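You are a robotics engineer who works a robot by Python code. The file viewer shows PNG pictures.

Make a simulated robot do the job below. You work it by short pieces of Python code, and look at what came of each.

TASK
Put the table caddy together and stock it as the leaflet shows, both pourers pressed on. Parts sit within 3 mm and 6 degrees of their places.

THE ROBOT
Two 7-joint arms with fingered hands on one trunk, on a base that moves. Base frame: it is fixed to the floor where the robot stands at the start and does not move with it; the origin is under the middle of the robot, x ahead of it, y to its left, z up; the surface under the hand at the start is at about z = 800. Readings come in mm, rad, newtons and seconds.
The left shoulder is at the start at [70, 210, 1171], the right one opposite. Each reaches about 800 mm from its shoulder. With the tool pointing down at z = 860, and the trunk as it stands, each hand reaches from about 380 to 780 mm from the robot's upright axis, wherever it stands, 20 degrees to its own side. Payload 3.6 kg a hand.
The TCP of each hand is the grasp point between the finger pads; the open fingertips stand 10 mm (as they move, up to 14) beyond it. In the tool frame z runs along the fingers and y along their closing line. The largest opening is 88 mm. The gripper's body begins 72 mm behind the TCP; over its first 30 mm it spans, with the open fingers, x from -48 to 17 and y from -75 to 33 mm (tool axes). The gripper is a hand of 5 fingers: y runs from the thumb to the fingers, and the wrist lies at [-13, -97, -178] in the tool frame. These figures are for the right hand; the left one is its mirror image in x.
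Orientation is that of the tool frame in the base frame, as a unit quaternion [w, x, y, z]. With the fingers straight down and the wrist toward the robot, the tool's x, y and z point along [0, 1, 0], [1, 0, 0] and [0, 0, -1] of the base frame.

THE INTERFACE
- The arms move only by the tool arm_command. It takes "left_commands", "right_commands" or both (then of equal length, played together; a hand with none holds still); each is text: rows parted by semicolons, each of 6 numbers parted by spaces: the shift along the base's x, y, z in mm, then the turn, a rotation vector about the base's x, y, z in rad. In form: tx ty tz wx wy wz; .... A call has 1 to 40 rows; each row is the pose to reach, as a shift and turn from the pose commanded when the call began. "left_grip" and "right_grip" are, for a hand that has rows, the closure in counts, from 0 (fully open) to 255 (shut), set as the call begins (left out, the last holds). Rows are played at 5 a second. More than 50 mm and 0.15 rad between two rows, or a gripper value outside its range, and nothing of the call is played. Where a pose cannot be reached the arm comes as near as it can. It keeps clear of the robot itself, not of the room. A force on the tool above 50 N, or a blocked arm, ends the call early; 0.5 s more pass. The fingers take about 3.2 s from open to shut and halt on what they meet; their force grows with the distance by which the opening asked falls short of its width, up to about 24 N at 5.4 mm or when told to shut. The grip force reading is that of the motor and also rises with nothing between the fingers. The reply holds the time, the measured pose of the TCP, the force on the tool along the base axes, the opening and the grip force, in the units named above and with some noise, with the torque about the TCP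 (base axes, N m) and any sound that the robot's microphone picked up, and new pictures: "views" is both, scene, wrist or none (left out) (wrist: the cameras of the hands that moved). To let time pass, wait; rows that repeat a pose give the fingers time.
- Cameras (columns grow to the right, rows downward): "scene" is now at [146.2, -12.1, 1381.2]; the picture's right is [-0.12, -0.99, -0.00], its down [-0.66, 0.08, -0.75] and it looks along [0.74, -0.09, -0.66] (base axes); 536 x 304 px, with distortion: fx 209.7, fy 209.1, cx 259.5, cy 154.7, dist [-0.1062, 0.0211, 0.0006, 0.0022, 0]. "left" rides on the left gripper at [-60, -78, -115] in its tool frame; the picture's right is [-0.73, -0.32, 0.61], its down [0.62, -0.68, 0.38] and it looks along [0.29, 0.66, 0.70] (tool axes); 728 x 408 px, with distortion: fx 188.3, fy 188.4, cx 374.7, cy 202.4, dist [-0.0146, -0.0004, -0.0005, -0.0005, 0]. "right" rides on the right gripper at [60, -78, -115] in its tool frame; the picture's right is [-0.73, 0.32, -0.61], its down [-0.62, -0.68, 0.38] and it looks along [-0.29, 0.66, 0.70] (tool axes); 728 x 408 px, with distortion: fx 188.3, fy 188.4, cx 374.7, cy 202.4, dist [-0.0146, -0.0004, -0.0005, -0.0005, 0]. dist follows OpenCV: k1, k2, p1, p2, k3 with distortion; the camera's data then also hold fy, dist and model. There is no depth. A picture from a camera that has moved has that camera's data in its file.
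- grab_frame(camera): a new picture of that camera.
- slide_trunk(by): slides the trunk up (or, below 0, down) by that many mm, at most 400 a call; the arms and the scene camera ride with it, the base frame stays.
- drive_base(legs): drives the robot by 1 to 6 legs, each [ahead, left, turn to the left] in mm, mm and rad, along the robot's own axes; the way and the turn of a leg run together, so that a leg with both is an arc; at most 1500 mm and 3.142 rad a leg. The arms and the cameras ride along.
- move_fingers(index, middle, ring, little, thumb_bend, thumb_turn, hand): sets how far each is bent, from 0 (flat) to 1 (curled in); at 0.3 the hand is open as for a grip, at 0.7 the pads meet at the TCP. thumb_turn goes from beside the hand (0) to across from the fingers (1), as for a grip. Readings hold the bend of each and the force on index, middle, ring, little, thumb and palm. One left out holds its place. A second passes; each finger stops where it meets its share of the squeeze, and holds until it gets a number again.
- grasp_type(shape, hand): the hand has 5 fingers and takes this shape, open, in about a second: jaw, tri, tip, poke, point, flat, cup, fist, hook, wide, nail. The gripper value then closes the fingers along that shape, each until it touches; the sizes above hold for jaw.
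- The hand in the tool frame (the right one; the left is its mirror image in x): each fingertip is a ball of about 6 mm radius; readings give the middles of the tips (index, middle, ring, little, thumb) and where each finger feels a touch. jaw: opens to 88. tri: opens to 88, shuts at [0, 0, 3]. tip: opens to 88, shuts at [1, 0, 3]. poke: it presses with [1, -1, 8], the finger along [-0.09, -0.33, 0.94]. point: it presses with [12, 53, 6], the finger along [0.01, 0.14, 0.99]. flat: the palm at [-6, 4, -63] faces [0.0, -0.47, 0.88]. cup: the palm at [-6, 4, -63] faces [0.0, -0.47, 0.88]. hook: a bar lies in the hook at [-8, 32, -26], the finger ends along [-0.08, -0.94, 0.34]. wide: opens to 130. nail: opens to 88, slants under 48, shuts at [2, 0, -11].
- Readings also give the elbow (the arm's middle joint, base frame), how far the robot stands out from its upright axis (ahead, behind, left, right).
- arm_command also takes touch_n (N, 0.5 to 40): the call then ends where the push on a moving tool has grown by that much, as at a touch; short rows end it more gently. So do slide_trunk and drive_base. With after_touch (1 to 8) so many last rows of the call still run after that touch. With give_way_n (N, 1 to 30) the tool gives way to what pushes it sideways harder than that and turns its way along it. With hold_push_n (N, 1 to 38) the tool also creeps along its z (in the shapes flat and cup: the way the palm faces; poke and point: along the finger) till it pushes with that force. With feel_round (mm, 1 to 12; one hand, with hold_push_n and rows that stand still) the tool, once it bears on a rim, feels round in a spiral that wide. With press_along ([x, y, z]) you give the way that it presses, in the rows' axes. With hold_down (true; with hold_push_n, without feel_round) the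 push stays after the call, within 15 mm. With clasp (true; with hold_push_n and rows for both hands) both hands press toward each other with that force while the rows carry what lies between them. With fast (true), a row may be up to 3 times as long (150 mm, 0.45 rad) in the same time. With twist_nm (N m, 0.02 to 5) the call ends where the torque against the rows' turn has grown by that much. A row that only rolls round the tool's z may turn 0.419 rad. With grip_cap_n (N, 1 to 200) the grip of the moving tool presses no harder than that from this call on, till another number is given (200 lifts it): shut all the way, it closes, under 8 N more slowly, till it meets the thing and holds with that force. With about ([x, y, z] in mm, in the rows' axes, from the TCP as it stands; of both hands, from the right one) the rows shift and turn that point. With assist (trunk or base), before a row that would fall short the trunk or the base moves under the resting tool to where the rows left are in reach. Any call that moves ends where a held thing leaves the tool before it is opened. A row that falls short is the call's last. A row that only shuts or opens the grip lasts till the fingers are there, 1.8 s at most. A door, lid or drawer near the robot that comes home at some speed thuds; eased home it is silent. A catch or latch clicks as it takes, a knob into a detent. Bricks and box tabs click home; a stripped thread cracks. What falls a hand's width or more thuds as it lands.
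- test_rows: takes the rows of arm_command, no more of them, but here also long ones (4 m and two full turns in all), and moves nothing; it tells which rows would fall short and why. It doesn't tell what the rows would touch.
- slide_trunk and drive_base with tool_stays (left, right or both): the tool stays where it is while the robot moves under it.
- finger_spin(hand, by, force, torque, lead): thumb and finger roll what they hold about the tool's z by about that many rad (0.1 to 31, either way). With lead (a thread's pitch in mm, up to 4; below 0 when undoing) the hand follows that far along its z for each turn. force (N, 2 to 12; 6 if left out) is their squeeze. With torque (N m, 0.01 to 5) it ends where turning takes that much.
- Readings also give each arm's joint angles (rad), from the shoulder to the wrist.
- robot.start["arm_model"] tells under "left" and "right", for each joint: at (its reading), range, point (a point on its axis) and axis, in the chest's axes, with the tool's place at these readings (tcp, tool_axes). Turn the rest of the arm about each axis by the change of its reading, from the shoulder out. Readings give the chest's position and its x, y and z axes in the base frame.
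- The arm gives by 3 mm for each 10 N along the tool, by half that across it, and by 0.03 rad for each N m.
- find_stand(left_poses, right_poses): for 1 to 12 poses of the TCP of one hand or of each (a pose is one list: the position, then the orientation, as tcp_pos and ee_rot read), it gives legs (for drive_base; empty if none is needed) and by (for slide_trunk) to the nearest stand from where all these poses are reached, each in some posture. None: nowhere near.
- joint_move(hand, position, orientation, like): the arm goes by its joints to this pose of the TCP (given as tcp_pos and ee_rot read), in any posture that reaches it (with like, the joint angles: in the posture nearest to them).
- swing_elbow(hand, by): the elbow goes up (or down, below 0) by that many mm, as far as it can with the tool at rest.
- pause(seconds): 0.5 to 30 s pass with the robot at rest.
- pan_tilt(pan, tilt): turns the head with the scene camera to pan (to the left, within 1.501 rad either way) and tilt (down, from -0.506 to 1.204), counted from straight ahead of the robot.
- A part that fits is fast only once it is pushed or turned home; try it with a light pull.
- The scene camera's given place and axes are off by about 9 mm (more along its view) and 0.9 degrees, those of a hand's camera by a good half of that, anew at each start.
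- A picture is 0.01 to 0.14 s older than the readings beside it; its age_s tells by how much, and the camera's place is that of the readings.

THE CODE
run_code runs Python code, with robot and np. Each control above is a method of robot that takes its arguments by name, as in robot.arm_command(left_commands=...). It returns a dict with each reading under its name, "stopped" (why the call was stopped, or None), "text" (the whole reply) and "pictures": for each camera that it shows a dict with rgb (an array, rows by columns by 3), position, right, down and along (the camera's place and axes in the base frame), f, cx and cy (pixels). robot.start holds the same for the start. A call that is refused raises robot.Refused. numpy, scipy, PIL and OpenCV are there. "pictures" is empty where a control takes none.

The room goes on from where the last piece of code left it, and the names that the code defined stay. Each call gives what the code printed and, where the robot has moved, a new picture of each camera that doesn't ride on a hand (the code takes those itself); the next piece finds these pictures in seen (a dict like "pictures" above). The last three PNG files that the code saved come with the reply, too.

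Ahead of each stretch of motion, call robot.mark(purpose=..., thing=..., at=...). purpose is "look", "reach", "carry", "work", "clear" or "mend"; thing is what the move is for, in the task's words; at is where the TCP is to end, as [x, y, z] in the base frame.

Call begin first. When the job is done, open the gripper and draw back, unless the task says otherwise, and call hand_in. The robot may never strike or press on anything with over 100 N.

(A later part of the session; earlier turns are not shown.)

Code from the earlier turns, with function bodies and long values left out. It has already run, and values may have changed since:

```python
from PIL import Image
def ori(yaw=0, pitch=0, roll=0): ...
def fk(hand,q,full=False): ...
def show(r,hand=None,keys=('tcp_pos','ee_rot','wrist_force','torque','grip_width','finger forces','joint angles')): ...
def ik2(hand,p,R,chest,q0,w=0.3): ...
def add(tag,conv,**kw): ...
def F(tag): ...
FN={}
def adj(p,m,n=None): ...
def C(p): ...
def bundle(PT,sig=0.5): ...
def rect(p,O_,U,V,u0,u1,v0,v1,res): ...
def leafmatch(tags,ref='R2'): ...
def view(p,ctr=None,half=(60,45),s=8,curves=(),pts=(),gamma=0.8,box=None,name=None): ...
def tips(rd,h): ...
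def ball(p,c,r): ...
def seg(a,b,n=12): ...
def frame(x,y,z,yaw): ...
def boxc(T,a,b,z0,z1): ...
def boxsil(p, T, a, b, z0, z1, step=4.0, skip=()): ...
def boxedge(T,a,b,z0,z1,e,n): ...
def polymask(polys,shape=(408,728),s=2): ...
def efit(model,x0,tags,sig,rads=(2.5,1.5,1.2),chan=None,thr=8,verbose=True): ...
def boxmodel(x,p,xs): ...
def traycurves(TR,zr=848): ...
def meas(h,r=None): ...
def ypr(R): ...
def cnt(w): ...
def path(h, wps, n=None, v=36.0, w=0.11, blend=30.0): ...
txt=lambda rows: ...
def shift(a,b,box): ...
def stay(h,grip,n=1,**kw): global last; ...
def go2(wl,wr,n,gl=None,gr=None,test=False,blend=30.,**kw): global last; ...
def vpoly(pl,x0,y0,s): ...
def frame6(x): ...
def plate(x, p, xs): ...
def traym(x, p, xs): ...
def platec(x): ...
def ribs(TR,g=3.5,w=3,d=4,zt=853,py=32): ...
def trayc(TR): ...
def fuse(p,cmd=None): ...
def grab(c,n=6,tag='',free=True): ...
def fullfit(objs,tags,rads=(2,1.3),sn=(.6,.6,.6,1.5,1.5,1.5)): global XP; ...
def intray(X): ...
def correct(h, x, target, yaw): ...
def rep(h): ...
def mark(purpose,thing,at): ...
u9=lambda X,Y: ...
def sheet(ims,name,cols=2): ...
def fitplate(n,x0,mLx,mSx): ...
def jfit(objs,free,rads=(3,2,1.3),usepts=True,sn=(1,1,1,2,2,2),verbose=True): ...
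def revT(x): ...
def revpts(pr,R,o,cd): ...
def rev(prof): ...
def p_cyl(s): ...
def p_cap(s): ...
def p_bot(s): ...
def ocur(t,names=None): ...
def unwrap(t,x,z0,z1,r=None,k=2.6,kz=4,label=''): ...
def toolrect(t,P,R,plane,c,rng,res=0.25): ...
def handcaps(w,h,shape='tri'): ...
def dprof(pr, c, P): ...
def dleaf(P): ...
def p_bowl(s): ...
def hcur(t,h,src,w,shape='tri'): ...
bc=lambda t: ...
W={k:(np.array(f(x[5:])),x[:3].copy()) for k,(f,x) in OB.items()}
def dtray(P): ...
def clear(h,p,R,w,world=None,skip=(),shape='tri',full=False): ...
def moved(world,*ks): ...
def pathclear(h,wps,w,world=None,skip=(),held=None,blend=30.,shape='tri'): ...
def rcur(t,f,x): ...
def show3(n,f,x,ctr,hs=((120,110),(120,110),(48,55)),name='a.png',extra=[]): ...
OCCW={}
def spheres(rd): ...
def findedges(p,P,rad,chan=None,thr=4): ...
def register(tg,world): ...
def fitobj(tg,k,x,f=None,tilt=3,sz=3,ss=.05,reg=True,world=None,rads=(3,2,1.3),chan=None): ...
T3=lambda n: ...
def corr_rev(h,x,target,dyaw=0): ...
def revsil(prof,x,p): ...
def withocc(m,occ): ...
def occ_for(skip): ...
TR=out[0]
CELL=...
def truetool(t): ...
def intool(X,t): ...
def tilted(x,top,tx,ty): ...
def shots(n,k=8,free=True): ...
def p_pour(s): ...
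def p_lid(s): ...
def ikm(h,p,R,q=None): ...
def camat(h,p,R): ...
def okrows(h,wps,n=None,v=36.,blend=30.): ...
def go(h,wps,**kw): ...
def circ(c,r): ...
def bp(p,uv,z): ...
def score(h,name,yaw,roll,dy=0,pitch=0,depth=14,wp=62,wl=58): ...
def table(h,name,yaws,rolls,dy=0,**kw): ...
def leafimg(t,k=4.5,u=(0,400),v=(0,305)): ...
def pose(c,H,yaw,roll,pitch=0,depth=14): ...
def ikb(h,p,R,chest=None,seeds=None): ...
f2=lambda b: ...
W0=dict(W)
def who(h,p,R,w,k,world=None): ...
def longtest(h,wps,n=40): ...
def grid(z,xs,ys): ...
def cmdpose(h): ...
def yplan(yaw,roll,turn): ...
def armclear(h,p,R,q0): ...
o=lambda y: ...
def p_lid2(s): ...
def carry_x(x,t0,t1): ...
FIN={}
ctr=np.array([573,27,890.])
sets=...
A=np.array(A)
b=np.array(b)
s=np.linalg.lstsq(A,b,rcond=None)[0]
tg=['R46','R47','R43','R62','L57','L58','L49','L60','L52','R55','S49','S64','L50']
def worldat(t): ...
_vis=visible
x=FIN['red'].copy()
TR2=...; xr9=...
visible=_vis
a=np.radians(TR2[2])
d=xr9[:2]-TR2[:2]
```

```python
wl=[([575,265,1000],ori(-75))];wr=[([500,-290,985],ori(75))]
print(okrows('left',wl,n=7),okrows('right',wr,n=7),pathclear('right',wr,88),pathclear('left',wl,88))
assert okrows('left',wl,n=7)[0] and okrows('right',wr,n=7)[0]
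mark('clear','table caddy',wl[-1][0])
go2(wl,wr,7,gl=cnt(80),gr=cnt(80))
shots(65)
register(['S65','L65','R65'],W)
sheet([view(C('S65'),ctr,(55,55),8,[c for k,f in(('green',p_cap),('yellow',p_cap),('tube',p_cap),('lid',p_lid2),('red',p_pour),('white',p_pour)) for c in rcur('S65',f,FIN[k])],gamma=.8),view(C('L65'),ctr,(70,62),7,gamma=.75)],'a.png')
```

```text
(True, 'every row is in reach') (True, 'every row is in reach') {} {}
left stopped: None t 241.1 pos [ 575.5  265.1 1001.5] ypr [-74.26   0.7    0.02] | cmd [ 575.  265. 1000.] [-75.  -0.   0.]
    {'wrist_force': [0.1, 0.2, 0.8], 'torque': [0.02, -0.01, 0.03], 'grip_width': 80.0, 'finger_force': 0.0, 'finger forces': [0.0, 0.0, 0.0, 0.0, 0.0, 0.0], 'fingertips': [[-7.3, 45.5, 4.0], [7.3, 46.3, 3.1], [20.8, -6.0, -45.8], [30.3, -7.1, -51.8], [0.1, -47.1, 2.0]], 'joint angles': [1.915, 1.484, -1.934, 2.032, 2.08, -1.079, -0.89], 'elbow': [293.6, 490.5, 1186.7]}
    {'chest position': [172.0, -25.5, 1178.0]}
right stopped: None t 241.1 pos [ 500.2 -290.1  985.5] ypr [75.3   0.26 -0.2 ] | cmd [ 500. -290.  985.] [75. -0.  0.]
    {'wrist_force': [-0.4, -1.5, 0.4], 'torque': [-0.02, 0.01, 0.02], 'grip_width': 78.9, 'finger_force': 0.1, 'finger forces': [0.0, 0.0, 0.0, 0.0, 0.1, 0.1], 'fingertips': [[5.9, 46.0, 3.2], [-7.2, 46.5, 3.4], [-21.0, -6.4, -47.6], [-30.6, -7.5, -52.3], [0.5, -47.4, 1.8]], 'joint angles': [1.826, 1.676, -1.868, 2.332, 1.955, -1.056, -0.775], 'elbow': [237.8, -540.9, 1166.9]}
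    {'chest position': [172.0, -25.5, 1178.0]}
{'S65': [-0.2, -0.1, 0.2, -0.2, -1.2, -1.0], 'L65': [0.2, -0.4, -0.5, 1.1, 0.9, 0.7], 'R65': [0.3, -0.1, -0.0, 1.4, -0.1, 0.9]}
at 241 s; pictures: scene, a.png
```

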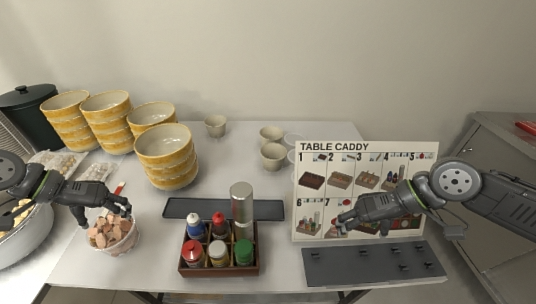

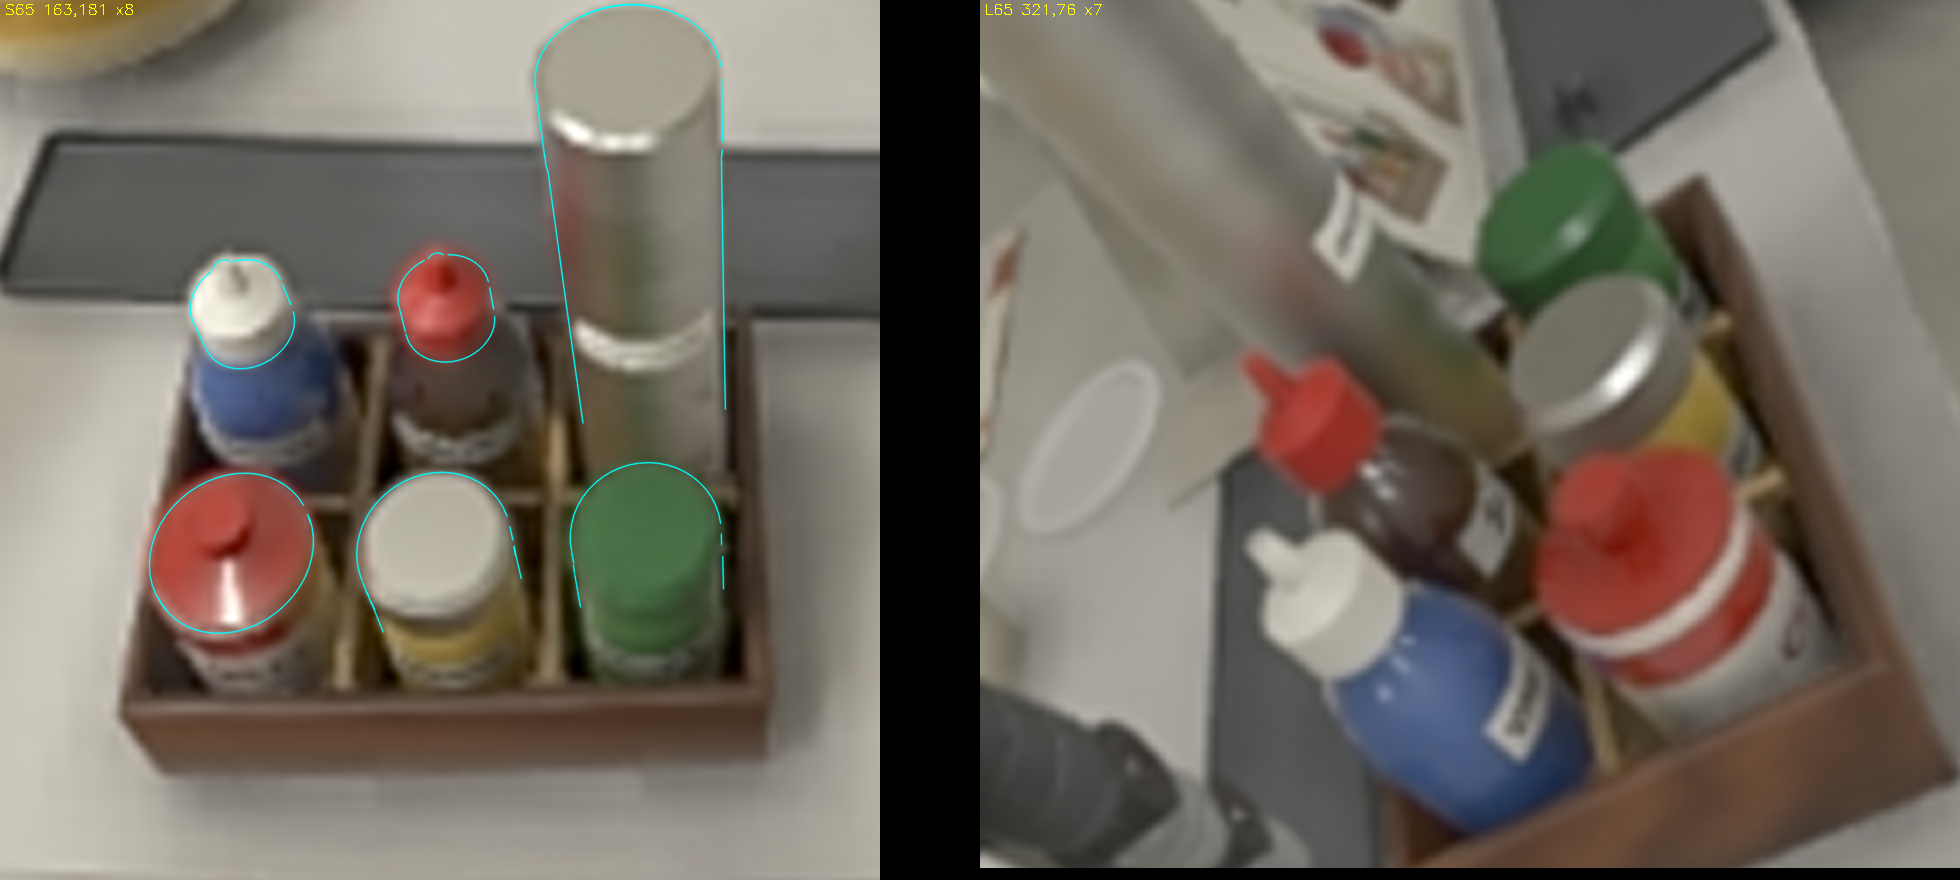

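Request:
hand_in()

```text
Handed in.
```

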